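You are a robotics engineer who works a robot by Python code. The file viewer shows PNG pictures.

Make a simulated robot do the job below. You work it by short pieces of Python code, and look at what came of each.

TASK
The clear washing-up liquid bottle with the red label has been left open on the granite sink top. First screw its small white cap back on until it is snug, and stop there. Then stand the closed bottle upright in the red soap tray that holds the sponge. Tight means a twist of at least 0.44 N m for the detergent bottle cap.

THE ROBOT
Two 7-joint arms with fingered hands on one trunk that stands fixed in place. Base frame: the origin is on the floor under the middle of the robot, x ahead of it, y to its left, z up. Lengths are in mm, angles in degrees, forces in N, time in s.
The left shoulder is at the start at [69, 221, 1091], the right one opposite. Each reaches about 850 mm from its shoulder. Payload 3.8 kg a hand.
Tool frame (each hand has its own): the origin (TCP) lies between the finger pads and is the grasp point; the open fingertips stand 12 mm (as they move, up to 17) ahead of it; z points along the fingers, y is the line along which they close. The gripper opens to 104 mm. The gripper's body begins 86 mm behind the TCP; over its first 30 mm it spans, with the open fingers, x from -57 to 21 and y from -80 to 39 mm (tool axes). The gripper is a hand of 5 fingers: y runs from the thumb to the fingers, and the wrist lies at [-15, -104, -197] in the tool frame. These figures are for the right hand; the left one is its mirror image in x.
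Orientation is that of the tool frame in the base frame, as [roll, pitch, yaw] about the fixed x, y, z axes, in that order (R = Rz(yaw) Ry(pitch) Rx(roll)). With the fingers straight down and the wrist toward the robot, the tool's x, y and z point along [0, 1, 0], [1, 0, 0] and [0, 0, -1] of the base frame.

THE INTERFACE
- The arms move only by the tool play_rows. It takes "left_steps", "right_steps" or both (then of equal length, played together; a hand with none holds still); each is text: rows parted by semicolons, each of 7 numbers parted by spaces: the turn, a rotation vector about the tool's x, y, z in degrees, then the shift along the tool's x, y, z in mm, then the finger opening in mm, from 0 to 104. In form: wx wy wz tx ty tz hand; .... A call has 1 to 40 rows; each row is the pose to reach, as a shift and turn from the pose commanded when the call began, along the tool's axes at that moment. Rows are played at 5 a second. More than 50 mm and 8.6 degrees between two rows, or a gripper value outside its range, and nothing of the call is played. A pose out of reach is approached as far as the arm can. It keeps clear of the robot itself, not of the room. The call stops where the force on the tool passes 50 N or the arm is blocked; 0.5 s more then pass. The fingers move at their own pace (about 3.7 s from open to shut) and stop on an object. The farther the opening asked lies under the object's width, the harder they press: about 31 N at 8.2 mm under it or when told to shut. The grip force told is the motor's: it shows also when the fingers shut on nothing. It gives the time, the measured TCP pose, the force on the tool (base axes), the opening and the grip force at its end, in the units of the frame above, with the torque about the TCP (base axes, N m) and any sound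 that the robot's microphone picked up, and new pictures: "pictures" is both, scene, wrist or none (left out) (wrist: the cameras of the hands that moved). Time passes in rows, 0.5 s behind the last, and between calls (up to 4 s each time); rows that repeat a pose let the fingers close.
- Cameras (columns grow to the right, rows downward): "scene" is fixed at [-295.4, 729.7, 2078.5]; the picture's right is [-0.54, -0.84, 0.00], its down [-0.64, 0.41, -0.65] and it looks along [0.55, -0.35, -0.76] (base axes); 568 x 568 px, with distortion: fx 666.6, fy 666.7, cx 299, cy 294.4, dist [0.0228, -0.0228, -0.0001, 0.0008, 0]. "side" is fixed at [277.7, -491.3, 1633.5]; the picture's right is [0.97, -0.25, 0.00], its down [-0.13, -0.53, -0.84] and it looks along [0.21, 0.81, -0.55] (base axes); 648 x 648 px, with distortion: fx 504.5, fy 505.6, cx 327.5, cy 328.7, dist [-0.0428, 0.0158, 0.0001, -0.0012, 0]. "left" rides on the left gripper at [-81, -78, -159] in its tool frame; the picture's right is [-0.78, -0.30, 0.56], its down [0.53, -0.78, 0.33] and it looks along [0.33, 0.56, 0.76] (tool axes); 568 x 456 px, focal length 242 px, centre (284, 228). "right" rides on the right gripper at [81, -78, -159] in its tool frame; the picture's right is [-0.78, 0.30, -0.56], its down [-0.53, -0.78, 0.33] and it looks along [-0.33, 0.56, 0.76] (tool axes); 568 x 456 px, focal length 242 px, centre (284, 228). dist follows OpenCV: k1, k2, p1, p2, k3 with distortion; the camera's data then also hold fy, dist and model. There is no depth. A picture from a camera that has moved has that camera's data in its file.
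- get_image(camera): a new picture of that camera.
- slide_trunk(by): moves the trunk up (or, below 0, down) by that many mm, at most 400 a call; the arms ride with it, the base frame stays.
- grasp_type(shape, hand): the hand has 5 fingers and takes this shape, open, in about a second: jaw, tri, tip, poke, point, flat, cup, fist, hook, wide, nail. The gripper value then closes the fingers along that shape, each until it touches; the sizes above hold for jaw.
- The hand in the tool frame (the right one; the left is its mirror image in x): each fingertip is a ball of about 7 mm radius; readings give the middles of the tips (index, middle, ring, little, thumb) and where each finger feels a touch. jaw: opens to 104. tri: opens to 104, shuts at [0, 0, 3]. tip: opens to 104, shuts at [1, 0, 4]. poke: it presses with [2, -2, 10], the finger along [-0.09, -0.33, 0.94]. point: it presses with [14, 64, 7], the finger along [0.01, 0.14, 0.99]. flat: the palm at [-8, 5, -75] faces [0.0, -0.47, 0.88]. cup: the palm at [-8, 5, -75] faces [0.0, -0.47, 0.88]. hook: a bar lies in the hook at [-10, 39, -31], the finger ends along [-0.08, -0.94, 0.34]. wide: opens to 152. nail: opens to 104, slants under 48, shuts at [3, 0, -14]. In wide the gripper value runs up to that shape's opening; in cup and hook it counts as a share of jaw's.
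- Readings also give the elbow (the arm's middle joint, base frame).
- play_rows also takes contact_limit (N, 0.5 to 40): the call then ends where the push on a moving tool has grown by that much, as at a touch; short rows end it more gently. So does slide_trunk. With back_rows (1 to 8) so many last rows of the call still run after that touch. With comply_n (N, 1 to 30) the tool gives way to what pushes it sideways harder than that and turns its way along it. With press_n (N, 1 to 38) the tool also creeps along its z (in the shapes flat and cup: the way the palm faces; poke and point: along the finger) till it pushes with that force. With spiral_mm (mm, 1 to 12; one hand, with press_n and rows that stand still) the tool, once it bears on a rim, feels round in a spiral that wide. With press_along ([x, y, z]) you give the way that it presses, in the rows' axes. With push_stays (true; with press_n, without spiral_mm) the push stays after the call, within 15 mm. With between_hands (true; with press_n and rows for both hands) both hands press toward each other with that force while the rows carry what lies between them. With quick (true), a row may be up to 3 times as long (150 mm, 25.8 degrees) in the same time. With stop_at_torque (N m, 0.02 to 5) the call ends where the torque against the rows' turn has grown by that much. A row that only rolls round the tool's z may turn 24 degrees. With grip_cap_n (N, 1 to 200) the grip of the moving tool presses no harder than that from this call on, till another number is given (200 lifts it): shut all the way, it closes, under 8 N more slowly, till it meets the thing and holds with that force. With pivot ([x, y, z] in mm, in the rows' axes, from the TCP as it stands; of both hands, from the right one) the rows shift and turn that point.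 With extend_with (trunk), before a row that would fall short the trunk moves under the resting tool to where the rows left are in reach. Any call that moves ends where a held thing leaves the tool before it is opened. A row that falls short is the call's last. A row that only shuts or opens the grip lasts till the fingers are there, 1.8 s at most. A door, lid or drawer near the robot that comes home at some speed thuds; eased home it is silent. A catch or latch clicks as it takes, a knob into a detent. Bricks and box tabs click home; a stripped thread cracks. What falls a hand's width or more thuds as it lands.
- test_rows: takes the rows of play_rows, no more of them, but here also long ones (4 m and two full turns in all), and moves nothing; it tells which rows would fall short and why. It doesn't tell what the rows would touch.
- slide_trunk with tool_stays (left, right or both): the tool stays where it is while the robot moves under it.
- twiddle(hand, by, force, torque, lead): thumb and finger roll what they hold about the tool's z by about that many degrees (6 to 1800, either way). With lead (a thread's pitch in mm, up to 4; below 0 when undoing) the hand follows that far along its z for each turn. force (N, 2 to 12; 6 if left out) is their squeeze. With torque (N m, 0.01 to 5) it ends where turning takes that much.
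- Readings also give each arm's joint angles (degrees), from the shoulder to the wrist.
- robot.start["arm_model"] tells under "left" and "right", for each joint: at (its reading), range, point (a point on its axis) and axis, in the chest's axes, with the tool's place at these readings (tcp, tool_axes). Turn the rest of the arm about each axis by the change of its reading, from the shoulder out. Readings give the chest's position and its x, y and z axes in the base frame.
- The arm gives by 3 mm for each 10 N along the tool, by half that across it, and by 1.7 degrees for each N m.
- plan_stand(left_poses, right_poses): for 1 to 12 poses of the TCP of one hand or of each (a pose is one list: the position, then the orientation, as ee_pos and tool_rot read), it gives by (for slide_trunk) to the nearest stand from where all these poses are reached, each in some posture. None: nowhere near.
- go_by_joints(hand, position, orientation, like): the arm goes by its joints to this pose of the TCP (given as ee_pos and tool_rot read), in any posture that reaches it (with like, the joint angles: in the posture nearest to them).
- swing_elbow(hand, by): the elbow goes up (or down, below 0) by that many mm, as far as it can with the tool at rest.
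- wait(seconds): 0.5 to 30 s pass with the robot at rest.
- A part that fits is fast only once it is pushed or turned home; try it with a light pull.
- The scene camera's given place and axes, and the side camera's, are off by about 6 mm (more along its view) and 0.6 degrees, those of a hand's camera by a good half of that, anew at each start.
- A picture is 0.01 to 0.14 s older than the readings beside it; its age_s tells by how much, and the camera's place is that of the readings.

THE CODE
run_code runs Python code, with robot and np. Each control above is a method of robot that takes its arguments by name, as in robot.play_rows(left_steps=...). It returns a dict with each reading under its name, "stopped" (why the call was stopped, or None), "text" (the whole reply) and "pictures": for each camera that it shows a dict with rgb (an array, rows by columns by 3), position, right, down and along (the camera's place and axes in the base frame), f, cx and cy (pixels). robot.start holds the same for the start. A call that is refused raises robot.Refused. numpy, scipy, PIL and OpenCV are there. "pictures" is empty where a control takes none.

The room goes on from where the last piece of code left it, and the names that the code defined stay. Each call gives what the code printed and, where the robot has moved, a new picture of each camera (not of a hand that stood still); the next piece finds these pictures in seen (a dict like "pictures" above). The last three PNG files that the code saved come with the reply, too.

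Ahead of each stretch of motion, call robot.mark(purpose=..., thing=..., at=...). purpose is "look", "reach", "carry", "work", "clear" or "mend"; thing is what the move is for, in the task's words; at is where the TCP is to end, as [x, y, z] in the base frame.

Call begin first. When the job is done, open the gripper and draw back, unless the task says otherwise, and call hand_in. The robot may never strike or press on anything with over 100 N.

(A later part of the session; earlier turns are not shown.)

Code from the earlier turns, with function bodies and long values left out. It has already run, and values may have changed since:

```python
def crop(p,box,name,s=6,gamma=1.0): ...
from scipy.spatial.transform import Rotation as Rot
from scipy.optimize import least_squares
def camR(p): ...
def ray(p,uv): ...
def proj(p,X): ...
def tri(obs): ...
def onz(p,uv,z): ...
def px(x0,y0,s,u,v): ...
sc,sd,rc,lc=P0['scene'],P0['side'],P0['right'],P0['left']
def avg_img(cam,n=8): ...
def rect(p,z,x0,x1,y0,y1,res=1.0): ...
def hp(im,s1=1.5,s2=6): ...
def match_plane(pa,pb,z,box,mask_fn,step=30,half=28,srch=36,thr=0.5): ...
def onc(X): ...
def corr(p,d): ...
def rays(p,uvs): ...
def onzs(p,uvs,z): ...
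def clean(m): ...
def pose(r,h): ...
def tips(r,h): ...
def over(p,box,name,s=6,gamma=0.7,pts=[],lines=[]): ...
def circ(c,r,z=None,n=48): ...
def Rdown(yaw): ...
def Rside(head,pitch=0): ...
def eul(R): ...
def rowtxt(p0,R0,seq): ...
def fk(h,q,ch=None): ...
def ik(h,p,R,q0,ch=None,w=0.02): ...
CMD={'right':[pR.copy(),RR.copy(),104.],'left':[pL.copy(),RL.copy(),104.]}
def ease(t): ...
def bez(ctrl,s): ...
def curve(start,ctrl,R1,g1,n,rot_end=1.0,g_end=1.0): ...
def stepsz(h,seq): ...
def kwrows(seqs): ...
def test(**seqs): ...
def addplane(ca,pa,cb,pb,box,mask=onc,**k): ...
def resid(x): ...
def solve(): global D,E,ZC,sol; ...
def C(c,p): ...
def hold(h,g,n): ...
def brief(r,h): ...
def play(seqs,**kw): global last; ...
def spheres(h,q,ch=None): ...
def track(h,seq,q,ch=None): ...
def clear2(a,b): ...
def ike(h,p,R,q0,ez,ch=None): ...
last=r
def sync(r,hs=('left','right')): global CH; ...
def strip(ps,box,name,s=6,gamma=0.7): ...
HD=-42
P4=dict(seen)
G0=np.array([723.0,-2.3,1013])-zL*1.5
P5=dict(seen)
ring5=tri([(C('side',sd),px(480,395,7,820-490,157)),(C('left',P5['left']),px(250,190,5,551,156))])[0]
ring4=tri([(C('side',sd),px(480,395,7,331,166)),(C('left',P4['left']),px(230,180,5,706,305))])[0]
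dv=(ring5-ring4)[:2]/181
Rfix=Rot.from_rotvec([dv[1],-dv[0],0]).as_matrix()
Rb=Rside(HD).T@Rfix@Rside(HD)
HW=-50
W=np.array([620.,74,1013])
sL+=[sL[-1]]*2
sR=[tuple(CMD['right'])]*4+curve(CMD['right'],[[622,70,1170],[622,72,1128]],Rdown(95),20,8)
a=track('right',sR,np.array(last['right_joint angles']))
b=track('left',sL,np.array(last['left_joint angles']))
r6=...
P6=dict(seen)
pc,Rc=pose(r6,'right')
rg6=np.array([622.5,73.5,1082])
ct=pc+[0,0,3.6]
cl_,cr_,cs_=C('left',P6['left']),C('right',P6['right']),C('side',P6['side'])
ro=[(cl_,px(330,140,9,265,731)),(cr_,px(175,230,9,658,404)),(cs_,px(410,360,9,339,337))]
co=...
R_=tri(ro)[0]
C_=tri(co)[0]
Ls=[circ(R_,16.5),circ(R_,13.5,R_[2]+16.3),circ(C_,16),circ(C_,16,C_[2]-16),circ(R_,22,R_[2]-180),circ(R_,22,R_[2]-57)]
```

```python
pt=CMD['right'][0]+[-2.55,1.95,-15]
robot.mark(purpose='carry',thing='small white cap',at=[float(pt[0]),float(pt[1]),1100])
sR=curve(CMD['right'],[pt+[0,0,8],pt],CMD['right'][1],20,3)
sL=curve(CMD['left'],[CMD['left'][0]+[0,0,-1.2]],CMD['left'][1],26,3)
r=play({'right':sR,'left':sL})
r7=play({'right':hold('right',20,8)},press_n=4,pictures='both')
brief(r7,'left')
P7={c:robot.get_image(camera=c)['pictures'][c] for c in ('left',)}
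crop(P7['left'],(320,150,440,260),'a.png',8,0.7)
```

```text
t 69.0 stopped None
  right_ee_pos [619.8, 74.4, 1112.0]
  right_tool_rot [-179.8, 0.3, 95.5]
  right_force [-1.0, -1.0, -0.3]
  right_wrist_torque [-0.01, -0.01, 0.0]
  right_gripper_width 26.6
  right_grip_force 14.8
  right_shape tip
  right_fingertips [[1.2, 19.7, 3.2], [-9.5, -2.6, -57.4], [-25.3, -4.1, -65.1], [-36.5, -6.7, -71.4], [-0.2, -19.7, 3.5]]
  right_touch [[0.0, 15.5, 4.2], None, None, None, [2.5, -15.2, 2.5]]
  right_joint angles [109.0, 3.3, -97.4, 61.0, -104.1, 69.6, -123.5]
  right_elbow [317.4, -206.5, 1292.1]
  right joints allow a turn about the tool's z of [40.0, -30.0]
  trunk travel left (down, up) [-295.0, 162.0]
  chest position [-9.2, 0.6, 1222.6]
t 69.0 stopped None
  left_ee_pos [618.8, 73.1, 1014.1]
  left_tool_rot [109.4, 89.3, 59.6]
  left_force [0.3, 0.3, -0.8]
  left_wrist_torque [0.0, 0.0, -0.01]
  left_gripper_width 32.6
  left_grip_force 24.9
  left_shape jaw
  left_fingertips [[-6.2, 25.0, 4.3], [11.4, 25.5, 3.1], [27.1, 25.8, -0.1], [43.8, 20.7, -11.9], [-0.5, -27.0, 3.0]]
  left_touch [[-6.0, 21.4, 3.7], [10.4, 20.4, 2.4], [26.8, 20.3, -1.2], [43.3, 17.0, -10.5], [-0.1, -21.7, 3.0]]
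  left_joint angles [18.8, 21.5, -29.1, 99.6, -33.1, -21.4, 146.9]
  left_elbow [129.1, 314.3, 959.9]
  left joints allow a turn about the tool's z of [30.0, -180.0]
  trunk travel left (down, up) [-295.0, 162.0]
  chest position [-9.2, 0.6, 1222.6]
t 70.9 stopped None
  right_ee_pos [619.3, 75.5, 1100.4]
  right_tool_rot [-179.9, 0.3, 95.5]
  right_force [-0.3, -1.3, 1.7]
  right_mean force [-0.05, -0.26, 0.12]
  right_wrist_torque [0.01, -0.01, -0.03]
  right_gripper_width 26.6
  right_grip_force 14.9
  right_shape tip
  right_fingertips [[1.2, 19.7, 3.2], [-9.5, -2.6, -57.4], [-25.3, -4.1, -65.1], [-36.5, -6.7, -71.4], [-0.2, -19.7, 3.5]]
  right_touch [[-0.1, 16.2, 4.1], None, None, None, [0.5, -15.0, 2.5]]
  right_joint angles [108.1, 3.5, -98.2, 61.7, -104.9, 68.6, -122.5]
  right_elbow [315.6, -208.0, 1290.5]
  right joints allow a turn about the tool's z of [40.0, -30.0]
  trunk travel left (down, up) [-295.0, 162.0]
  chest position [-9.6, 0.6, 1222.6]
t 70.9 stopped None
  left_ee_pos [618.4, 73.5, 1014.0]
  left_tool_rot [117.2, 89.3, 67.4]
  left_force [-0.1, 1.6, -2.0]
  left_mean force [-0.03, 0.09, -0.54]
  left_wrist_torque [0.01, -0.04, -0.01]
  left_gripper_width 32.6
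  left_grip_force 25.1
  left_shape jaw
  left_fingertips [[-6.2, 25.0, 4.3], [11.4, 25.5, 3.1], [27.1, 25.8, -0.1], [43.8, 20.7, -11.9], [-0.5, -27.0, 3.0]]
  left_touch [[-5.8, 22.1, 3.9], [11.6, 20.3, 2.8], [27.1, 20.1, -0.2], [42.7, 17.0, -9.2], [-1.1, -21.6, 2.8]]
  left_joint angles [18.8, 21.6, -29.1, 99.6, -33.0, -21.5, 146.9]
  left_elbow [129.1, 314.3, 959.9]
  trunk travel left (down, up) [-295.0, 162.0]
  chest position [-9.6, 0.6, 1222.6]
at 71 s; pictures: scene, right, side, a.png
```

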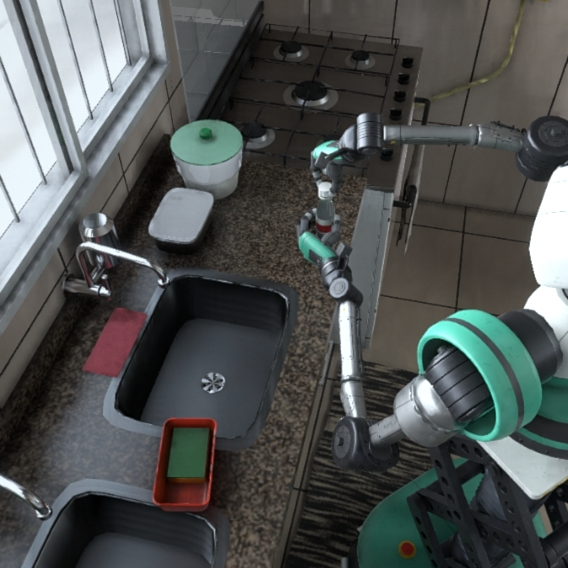

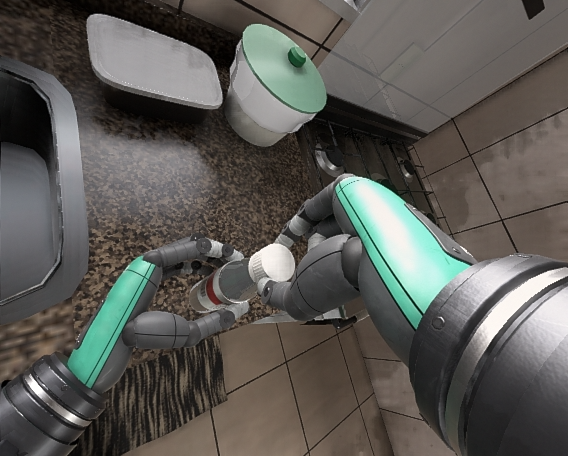

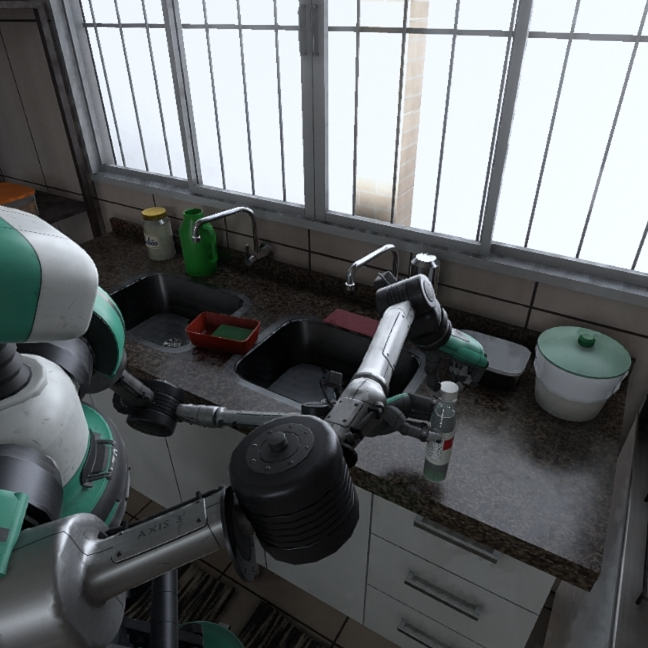

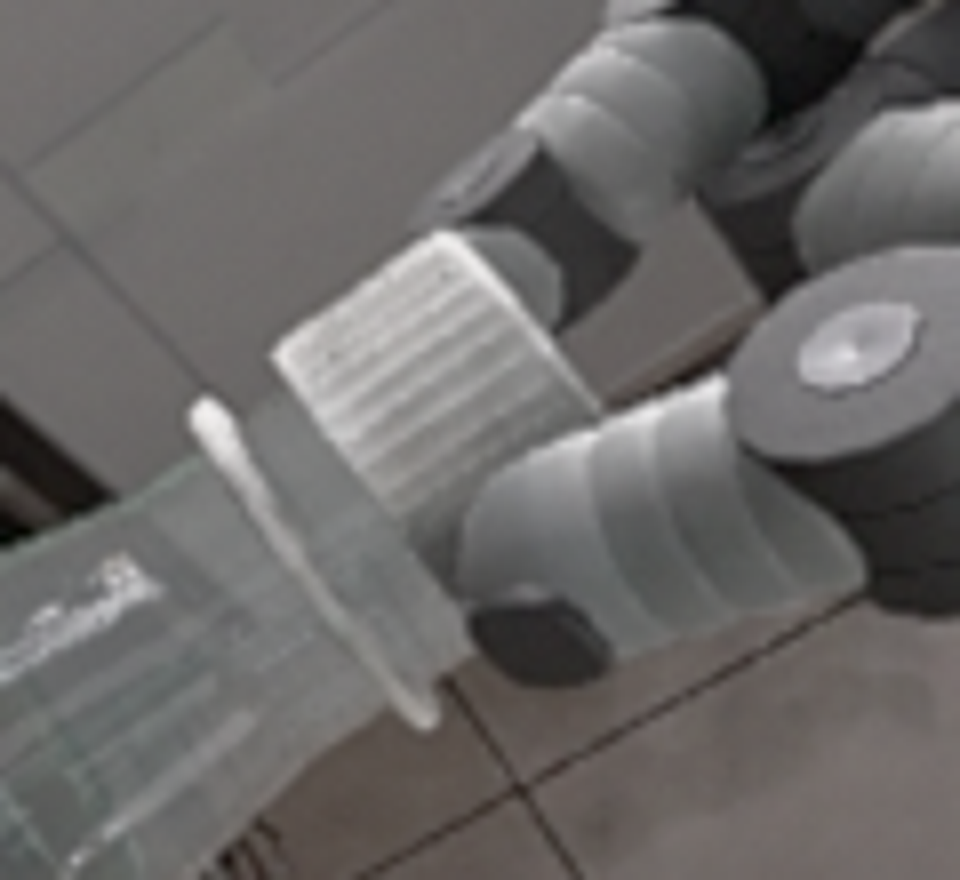

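```python
sync(r7,('right',))
robot.mark(purpose='work',thing='small white cap',at=[619.5,75,1096])
r=play({'right':hold('right',23,3)},press_n=4,grip_cap_n=200)
r8=robot.twiddle(hand='right',by=720,force=8,torque=0.55,lead=3);last=r8;print(r8['text'])
P8={c:robot.get_image(camera=c)['pictures'][c] for c in ('left',)}
crop(P8['left'],(320,150,440,260),'a.png',8,0.7)
```

```text
t 72.3 stopped None
  right_ee_pos [619.3, 75.4, 1100.1]
  right_tool_rot [-179.9, 0.3, 95.5]
  right_force [-0.3, -1.0, 4.0]
  right_mean force [-0.21, -0.44, 3.55]
  right_wrist_torque [0.01, 0.04, -0.03]
  right_gripper_width 26.6
  right_grip_force 14.1
  right_shape tip
  right_fingertips [[-0.1, 19.3, 4.0], [-9.5, -2.6, -57.4], [-25.3, -4.1, -65.1], [-36.5, -6.7, -71.4], [-0.2, -19.7, 3.5]]
  right_touch [[-0.7, 16.1, 3.9], None, None, None, [0.3, -15.6, 3.6]]
  right_joint angles [108.0, 3.5, -98.2, 61.7, -104.9, 68.6, -122.5]
  right_elbow [315.6, -208.0, 1290.5]
  right joints allow a turn about the tool's z of [40.0, -30.0]
  trunk travel left (down, up) [-295.0, 162.0]
  chest position [-9.6, 0.5, 1222.6]
time: 134.2
left_ee_pos: [618.5, 73.5, 1014.1]
left_tool_rot: [106.9, 89.2, 57.1]
left_force: [0.6, -0.1, 1.6]
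left_mean force: [1.08, 1.63, 1.51]
left_wrist_torque: [0.05, -0.04, -0.01]
left_gripper_width: 32.2
left_grip_force: 23.5
left_shape: jaw
left_fingertips: [[-6.7, 23.5, 3.5], [11.0, 23.9, 2.5], [27.9, 24.1, -0.1], [43.8, 20.7, -11.9], [-1.6, -25.0, 2.6]]
left_touch: [[-6.0, 21.0, 2.8], [10.2, 20.1, 2.1], [26.4, 19.6, -0.6], [42.0, 16.0, -11.5], [-0.6, -21.0, 1.1]]
left_joint angles: [18.8, 21.5, -29.0, 99.6, -33.1, -21.3, 146.8]
left_elbow: [129.1, 314.3, 959.9]
right_ee_pos: [618.1, 74.7, 1094.5]
right_tool_rot: [-179.1, 0.2, 75.3]
right_force: [-0.1, -0.4, 0.3]
right_mean force: [-0.66, -1.2, 0.1]
right_wrist_torque: [0.0, 0.04, -0.03]
right_gripper_width: 38.5
right_grip_force: 0.2
right_shape: tip
right_fingertips: [[0.5, 23.8, 3.3], [-7.6, -2.5, -46.5], [-24.9, -7.5, -57.0], [-37.1, -7.7, -62.7], [0.2, -26.5, 2.2]]
right_joint angles: [108.6, -4.1, -100.8, 53.7, -106.1, 78.5, -105.3]
right_elbow: [311.7, -169.0, 1288.5]
trunk travel left (down, up): [-295.0, 161.0]
chest position: [-9.4, 0.6, 1222.6]
chest axes: [[0.9975, 0.0, -0.0701], [0.0, 1.0, -0.0001], [0.0701, 0.0001, 0.9975]]
fingers rolled: 441.0
strokes: 13
at 134 s; pictures: scene, right, side, a.png
```

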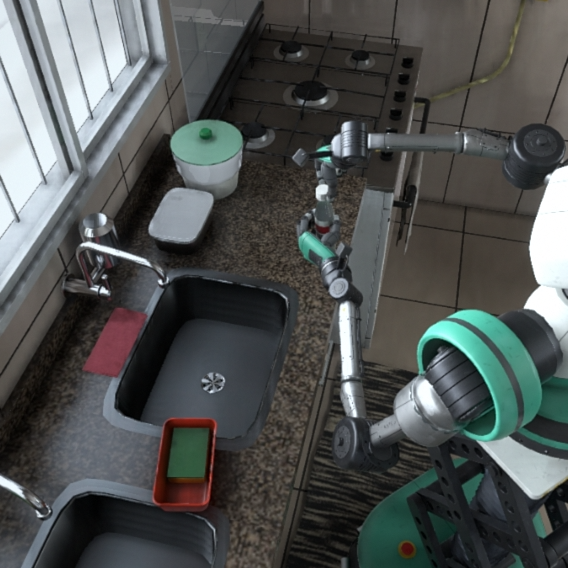

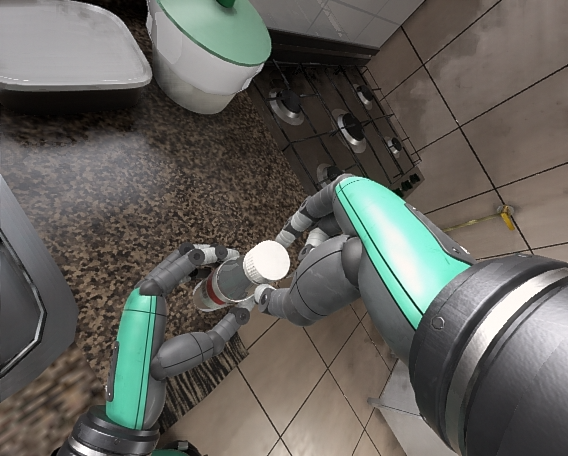

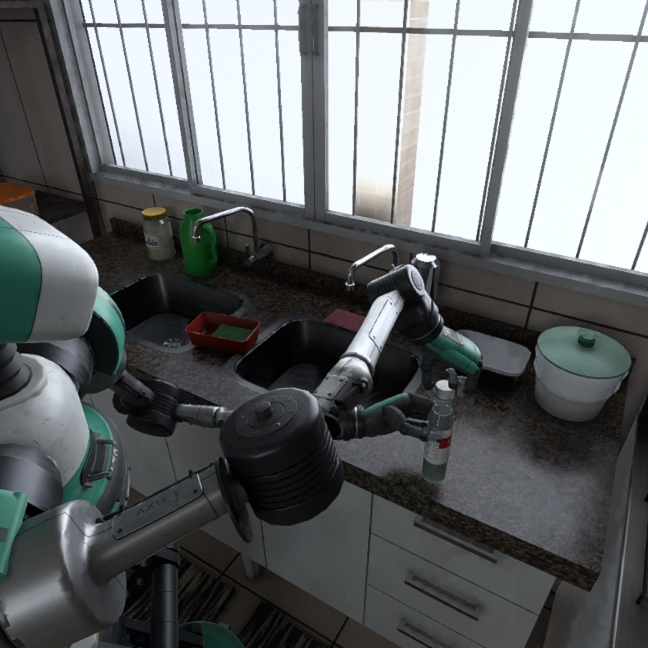

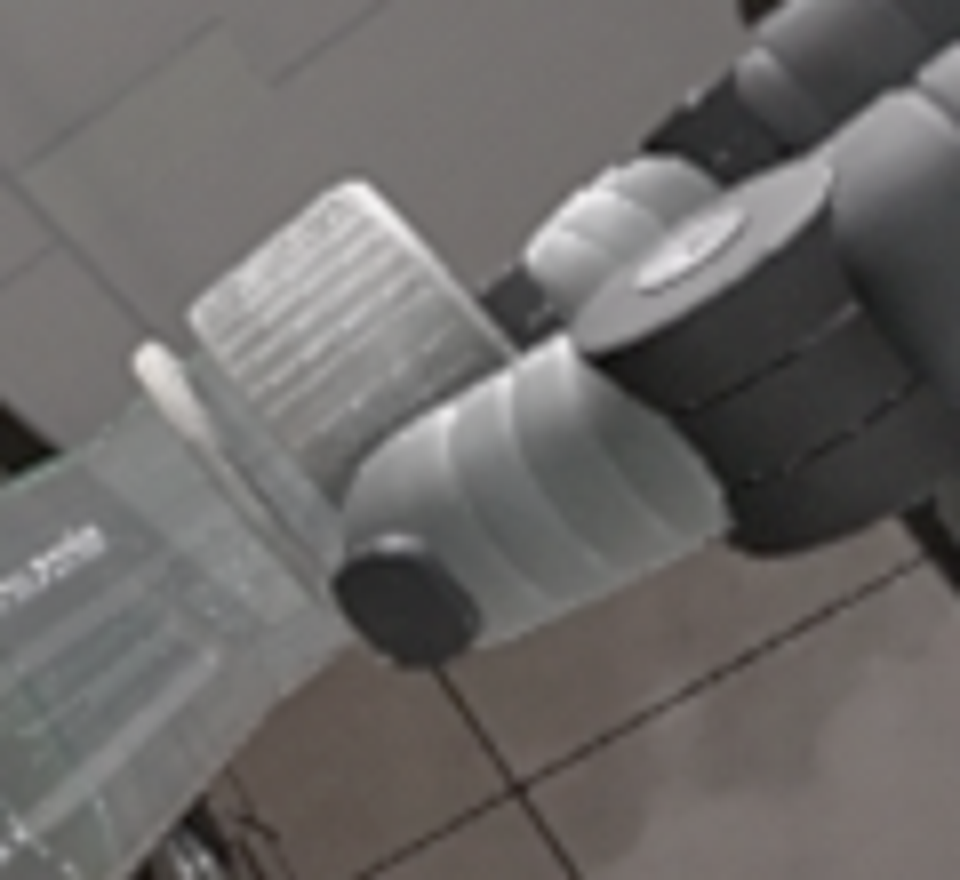

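```python
print({k:v for k,v in r8.items() if not k.startswith(('left','right','text','pictures','chest'))})
P8.update(seen)
strip([P6['left'],P8['left']],(160,160,420,370),'a.png',3,0.6)
strip([P6['side'],P8['side']],(410,360,480,490),'b.png',8,0.6)
strip([r7['pictures']['right'],P8['right']],(175,225,310,330),'c.png',6,1.0)
```

```text
{'stopped': None, 'time': 134.2, 'trunk travel left (down, up)': [-295.0, 161.0], 'fingers rolled': 441.0, 'strokes': 13}
at 134 s; pictures: a.png, b.png, c.png
```

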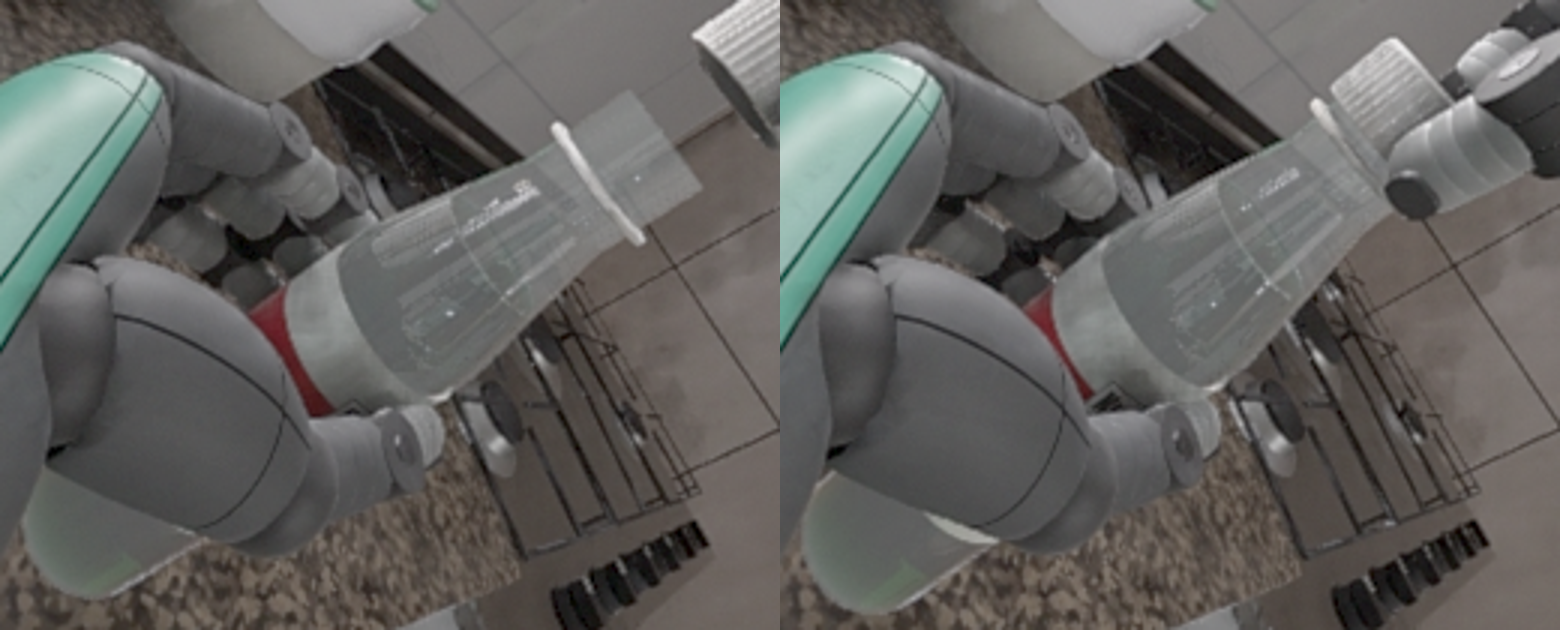

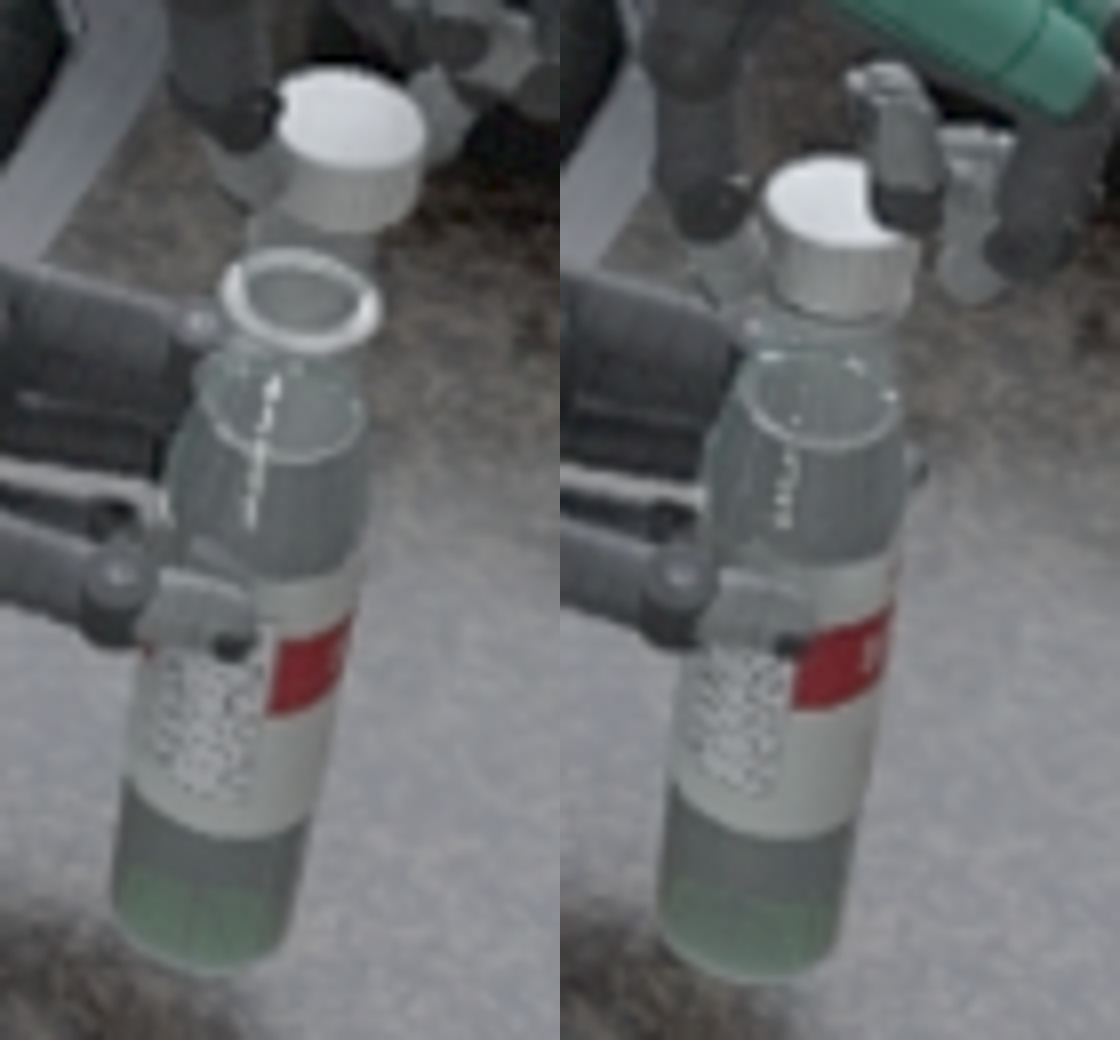

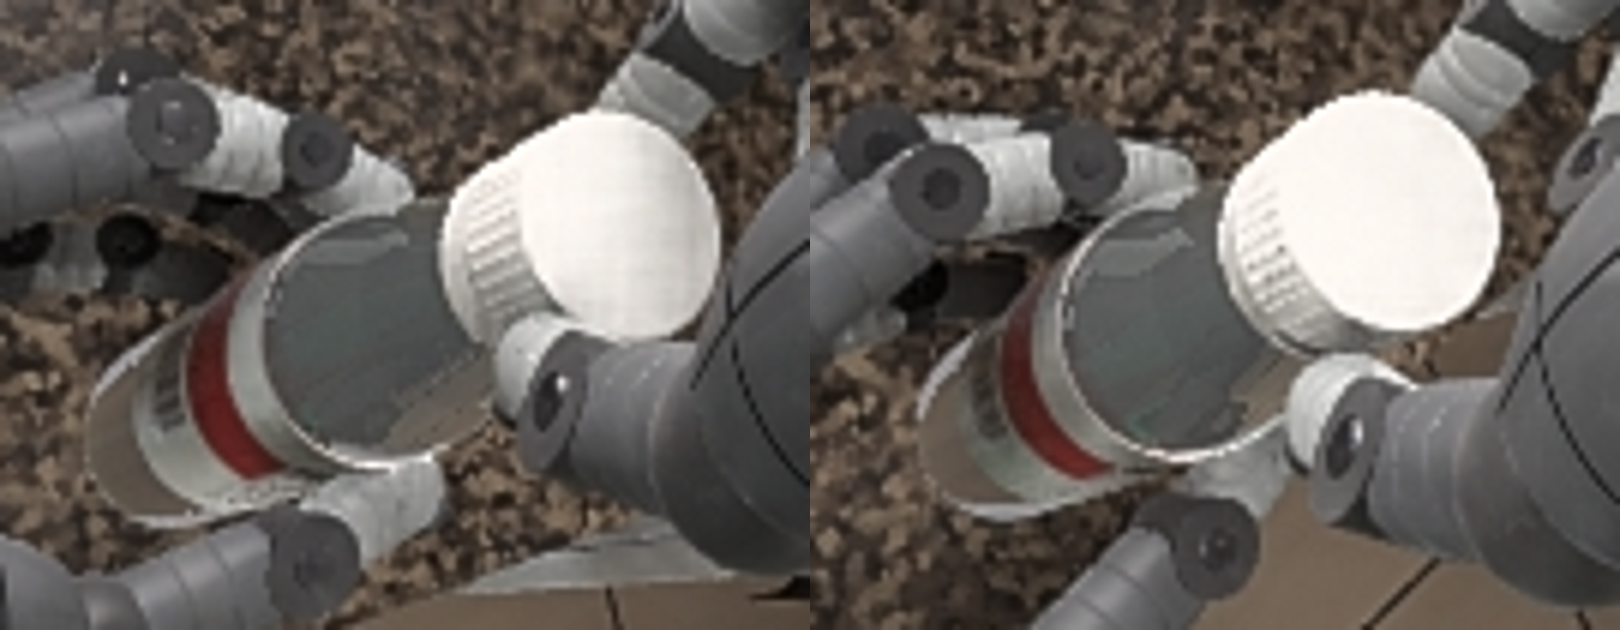

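```python
cr8=C('right',P8['right']);cr7=C('right',r7['pictures']['right'])
ct8=tri([(cr8,px(175,225,6,583,210)),(cs_,px(410,360,8,280,203))]);print(ct8)
p8,R8=pose(r8,'right');p7,R7=pose(r7,'right')
ct7=onz(cr7,px(175,225,6,620,228),p7[2]+3.8);print(ct7,ct7-p7)
for z in (1099,1100,1101,1102): print(z,onz(cr8,px(175,225,6,583,210),z)-p8)
print(P8['right']['position']-R8@np.array([81,-78,-159])-p8, r7['pictures']['right']['position']-R7@np.array([81,-78,-159])-p7)
cl8=C('left',P8['left']);cl7=C('left',P7['left'])
over(cl8,(320,150,440,260),'a.png',7,0.7,lines=[circ(ct8[0],16),circ(ct8[0],16,ct8[0][2]-16)],pts=tips(r8,'right')[[0,4]])
over(cl7,(320,150,440,260),'b.png',7,0.7,lines=[circ(ct7,16),circ(ct7,16,ct7[2]-16)],pts=tips(r7,'right')[[0,4]])
```

```text
(array([ 618.19,   84.74, 1102.22]), array([0.29, 0.29]))
[ 619.96   76.53 1104.2 ] [0.66 1.03 3.8 ]
1099 [1.63 8.13 4.5 ]
1100 [1.25 8.69 5.5 ]
1101 [0.86 9.25 6.5 ]
1102 [0.48 9.81 7.5 ]
[-0.57  1.35 -0.22] [-0.49  0.09 -0.01]
at 134 s; pictures: a.png, b.png
```

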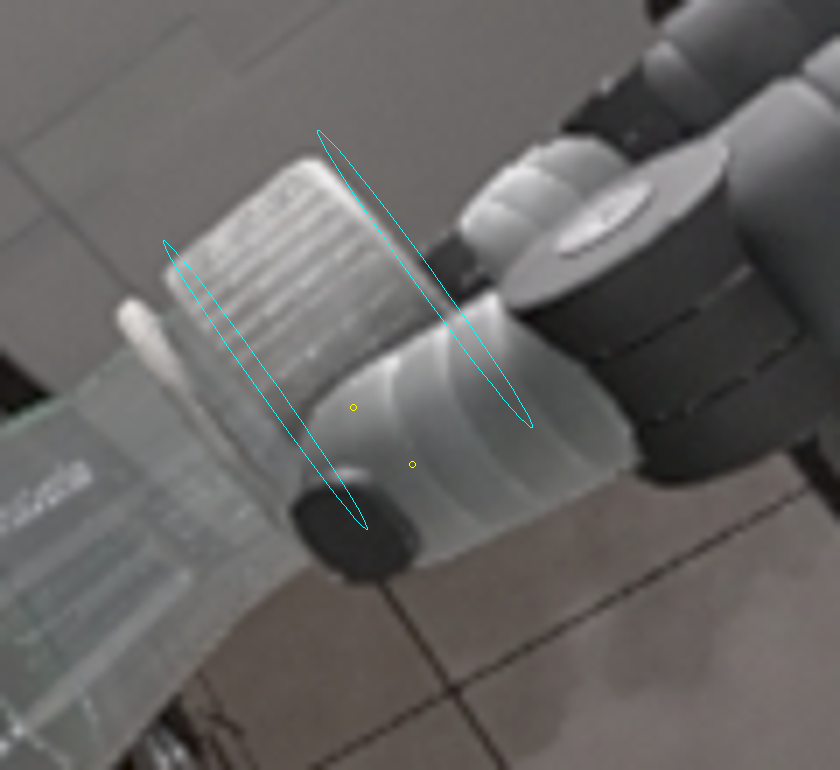

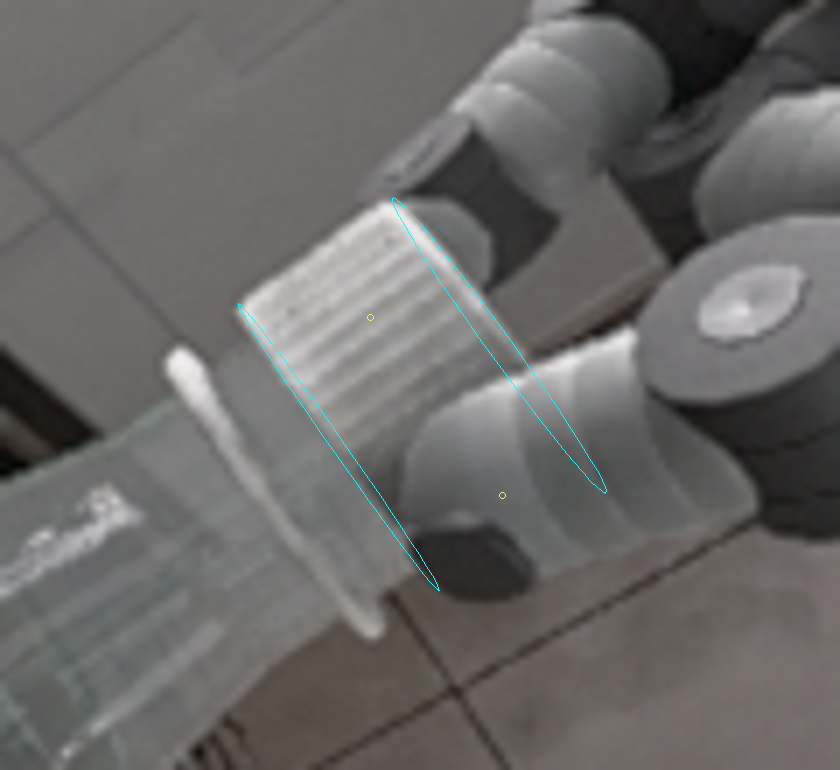

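```python
def shift3(X,obs):
    f=lambda d:np.concatenate([(proj(p,X+d)[0]-proj(p,X)[0]-np.array(s))*w for p,s,w in obs])
    s=least_squares(f,np.zeros(3));return s.x,s.fun
def gray(p): return np.asarray(p['rgb']).astype(np.float32)
strip([P7['left'],P8['left']],(160,300,240,375),'a.png',9,0.5)
strip([P6['side'],P8['side']],(415,445,455,490),'b.png',16,0.6)
print(shift3(np.array([621,75.6,903.]),[(cs_,(-1.9,0.9),1),(cl7,(-0.3,5.3),1)]))
print(shift3(np.array([621,75.6,1082.]),[(cs_,(-3.3,-2.2),1),(cl7,(-47/7,-50/7),1)]))
print(shift3(np.array([620,76.5,1104.2]),[(cs_,np.array(px(410,360,8,280,203))-proj(cs_,[620,76.5,1104.2])[0],1),(cl7,(-78/7,-42/7),1)]))
```

```text
(array([-5.01, -2.07,  1.17]), array([-0.06,  0.06,  0.02, -0.03]))
(array([-2.31,  7.55, -0.59]), array([ 0.02, -0.19, -0.02,  0.07]))
(array([-2.03,  8.17, -3.33]), array([-0.01,  0.61,  0.05, -0.22]))
at 134 s; pictures: a.png, b.png
```

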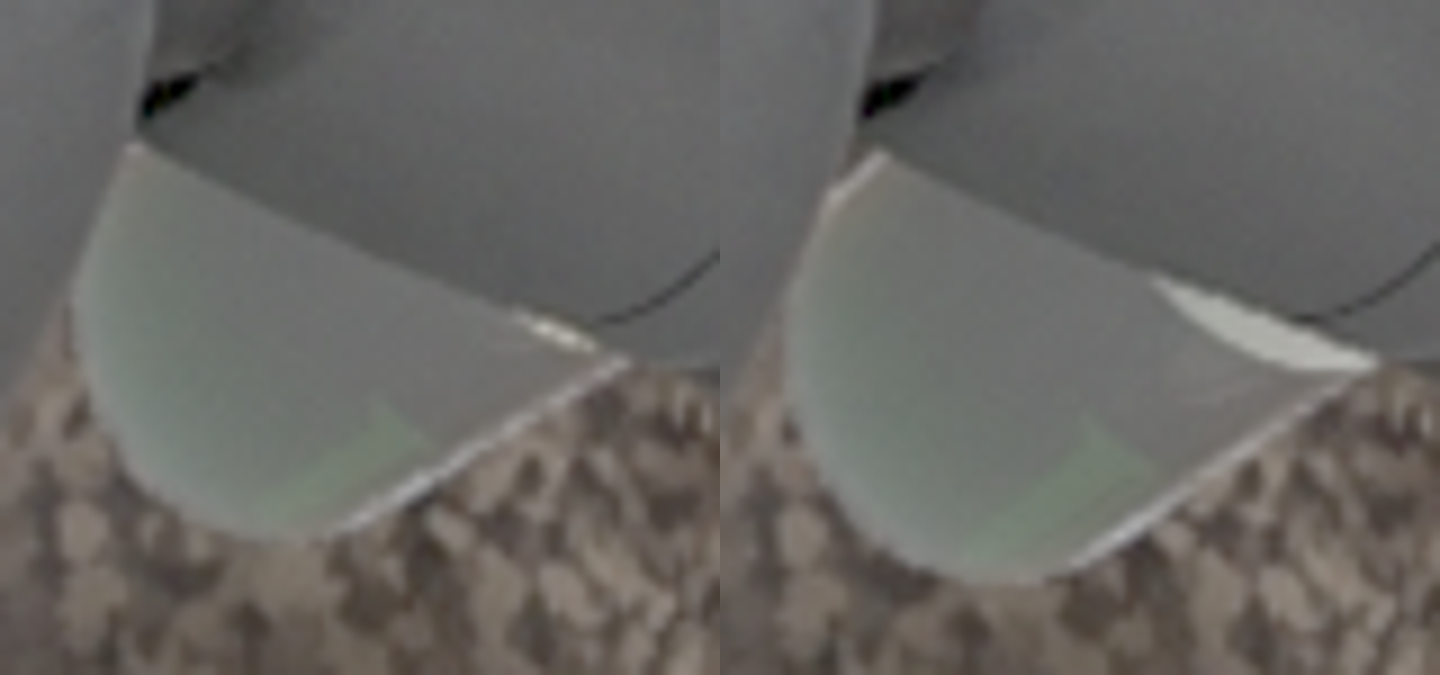

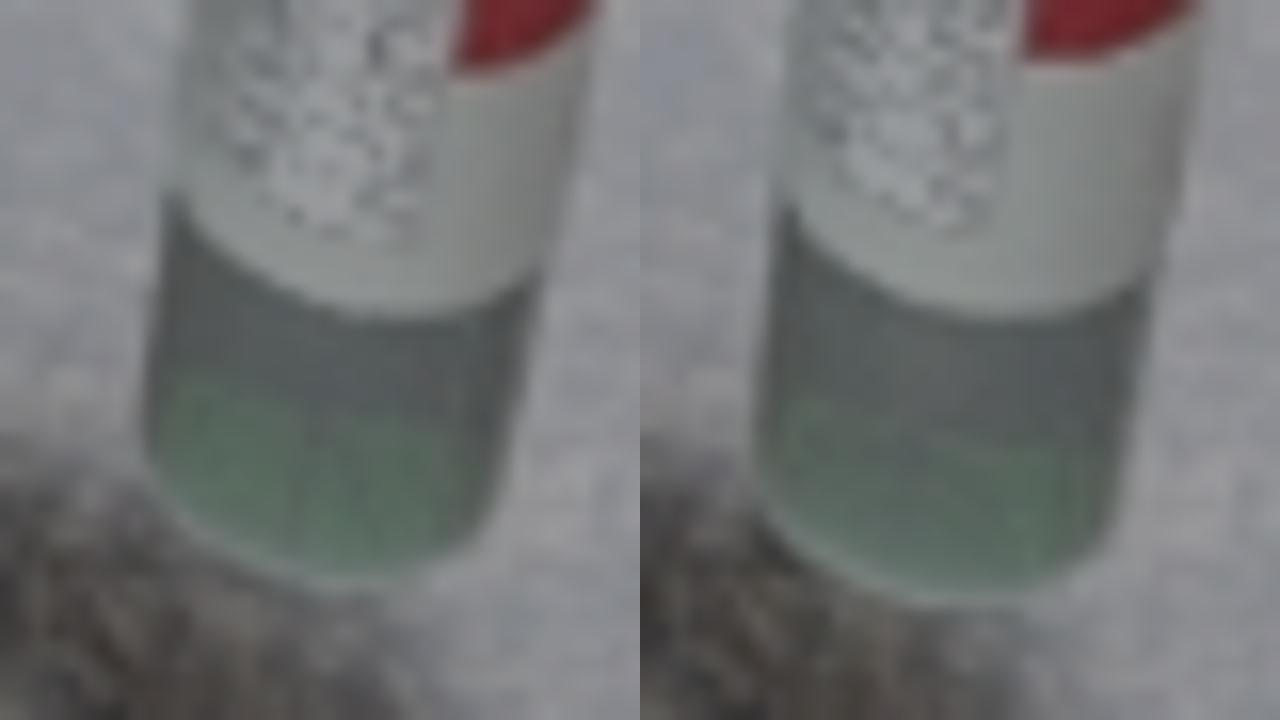

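```python
sync(r8,('right',));CMD['right'][2]=38.5
dv=np.array([2.2,9.3])/180;Rfix=Rot.from_rotvec([dv[1],-dv[0],0]).as_matrix();piv=np.array([617,74,901.])
pl=piv+Rfix@(CMD['left'][0]-piv)
N=5
sL=curve(CMD['left'],[pl],Rfix@CMD['left'][1],20,N,g_end=0.2)
sR=curve(CMD['right'],[[617,74,1112],[615,73.2,1118]],Rdown(104),48,N,g_end=0.2)
if test(right=sR,left=sL):
    robot.mark(purpose='mend',thing='small white cap',at=[615,73,1096])
    r=play({'right':sR,'left':sL},grip_cap_n=200)
    r9=robot.grasp_type(shape='tri',hand='right');last=r9;brief(r9,'right');CMD['right'][2]=104
```

```text
{'right': (np.float64(6.9611500940424245), 7.811344682604948), 'left': (np.float64(1.599927542037313), 0.8274804647984784)}
every row is in reach
left fingertips at the last pose, as now bent (base frame): [[639.0, 80.0, 1021.0], [638.0, 82.0, 1004.0], [637.0, 85.0, 988.0], [627.0, 93.0, 972.0], [601.0, 50.0, 1012.0]]
right fingertips at the last pose, as now bent (base frame): [[639.0, 80.0, 1114.0], [615.0, 64.0, 1165.0], [615.0, 47.0, 1173.0], [617.0, 36.0, 1180.0], [590.0, 67.0, 1115.0]]
t 139.6 stopped None
  right_ee_pos [616.5, 74.2, 1117.9]
  right_tool_rot [179.6, -0.2, 104.0]
  right_force [0.0, 0.2, 1.0]
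  right_wrist_torque [0.01, -0.01, 0.0]
  right_gripper_width 48.6
  right_grip_force 0.1
  right_shape tip
  right_fingertips [[0.4, 31.7, 4.2], [-7.6, -2.5, -46.5], [-25.1, -6.7, -54.8], [-36.2, -8.7, -61.9], [0.7, -31.7, 2.5]]
  right_joint angles [106.6, 7.1, -92.3, 64.3, -105.0, 67.9, -132.2]
  right_elbow [316.4, -228.5, 1285.2]
  right joints allow a turn about the tool's z of [50.0, -20.0]
  trunk travel left (down, up) [-295.0, 161.0]
  chest position [-8.4, -0.7, 1222.7]
t 139.6 stopped None
  left_ee_pos [617.6, 68.0, 1013.7]
  left_tool_rot [123.3, 86.2, 73.4]
  left_force [0.1, 0.0, -1.6]
  left_wrist_torque [-0.01, 0.04, 0.0]
  left_gripper_width 30.8
  left_grip_force 31.0
  left_shape jaw
  left_fingertips [[-7.3, 23.4, 3.8], [11.0, 23.9, 2.5], [27.9, 24.1, -0.1], [43.8, 20.7, -11.9], [0.4, -25.5, 2.6]]
  left_touch [[-7.2, 19.9, 3.0], [11.6, 20.5, 1.7], [27.1, 18.2, -0.7], [43.4, 17.5, -11.2], [0.5, -21.3, 1.3]]
  left_joint angles [19.3, 22.0, -30.2, 100.2, -33.9, -22.5, 145.0]
  left_elbow [127.7, 317.0, 958.2]
  left joints allow a turn about the tool's z of [30.0, -170.0]
  trunk travel left (down, up) [-295.0, 161.0]
  chest position [-8.4, -0.7, 1222.7]
t 140.5 stopped None
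  right_ee_pos [616.3, 74.2, 1117.6]
  right_tool_rot [179.7, -0.3, 103.8]
  right_force [-0.8, 0.3, -0.3]
  right_wrist_torque [0.02, -0.02, 0.01]
  right_gripper_width 94.2
  right_grip_force 0.1
  right_shape tri
  right_fingertips [[7.4, 58.3, 3.0], [-9.1, 55.2, 4.0], [-25.1, -6.7, -54.8], [-36.2, -8.7, -61.9], [0.2, -59.4, 0.6]]
  right_joint angles [106.6, 7.1, -92.3, 64.3, -105.0, 67.9, -132.1]
  right_elbow [316.4, -228.5, 1285.2]
  trunk travel left (down, up) [-295.0, 161.0]
  chest position [-8.5, -0.7, 1222.7]
at 141 s; pictures: scene, right, left, side
```

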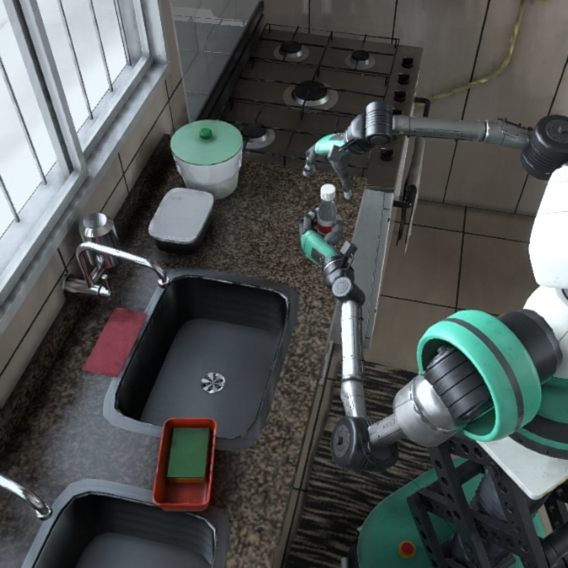

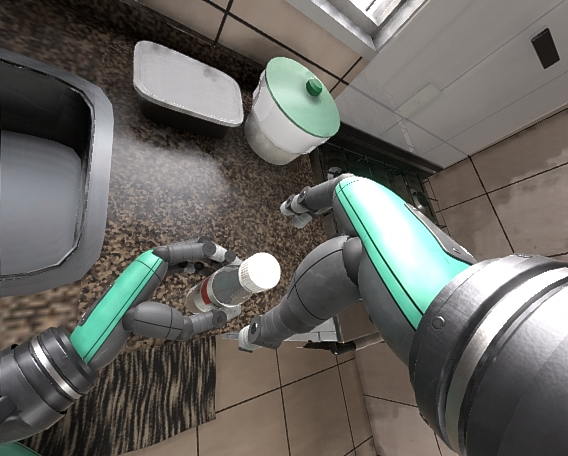

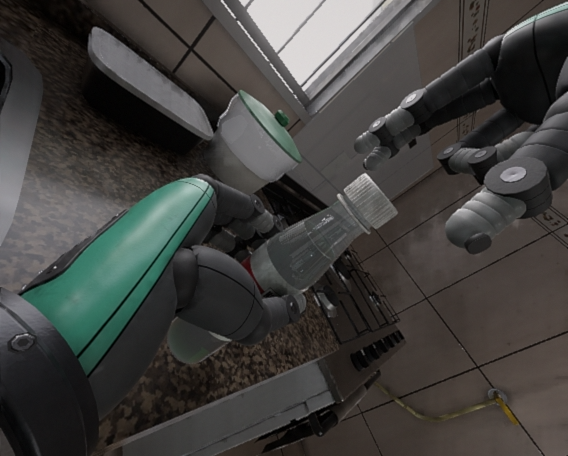

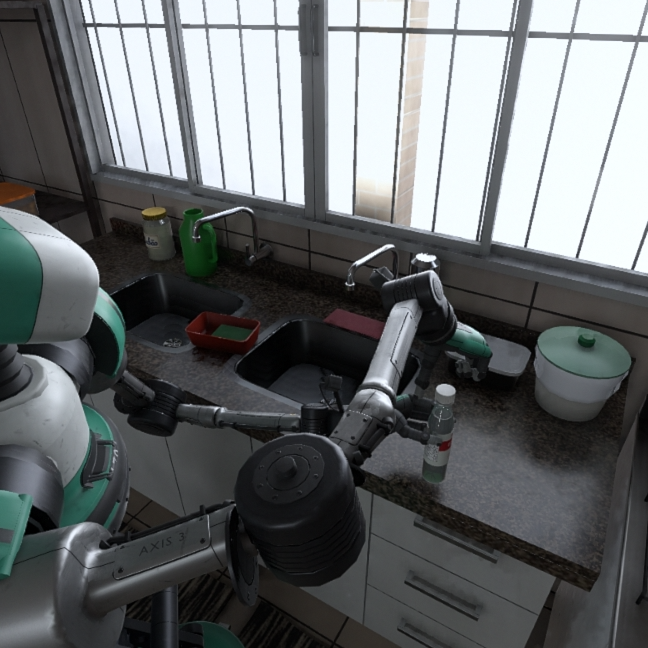

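```python
P9=dict(seen);c9=np.array([615.6,74.2,1100.9])
Ls=[circ(c9,16),circ(c9,16,c9[2]-16),circ(c9,22,902.)]
cl9,cr9=C('left',P9['left']),C('right',P9['right'])
over(cl9,(320,150,440,260),'a.png',8,0.7,lines=Ls)
over(cr9,(180,230,300,330),'b.png',8,1.5,lines=Ls)
over(C('side',P9['side']),(410,370,480,490),'c.png',9,0.7,lines=Ls)
```

```text
at 141 s; pictures: a.png, b.png, c.png
```

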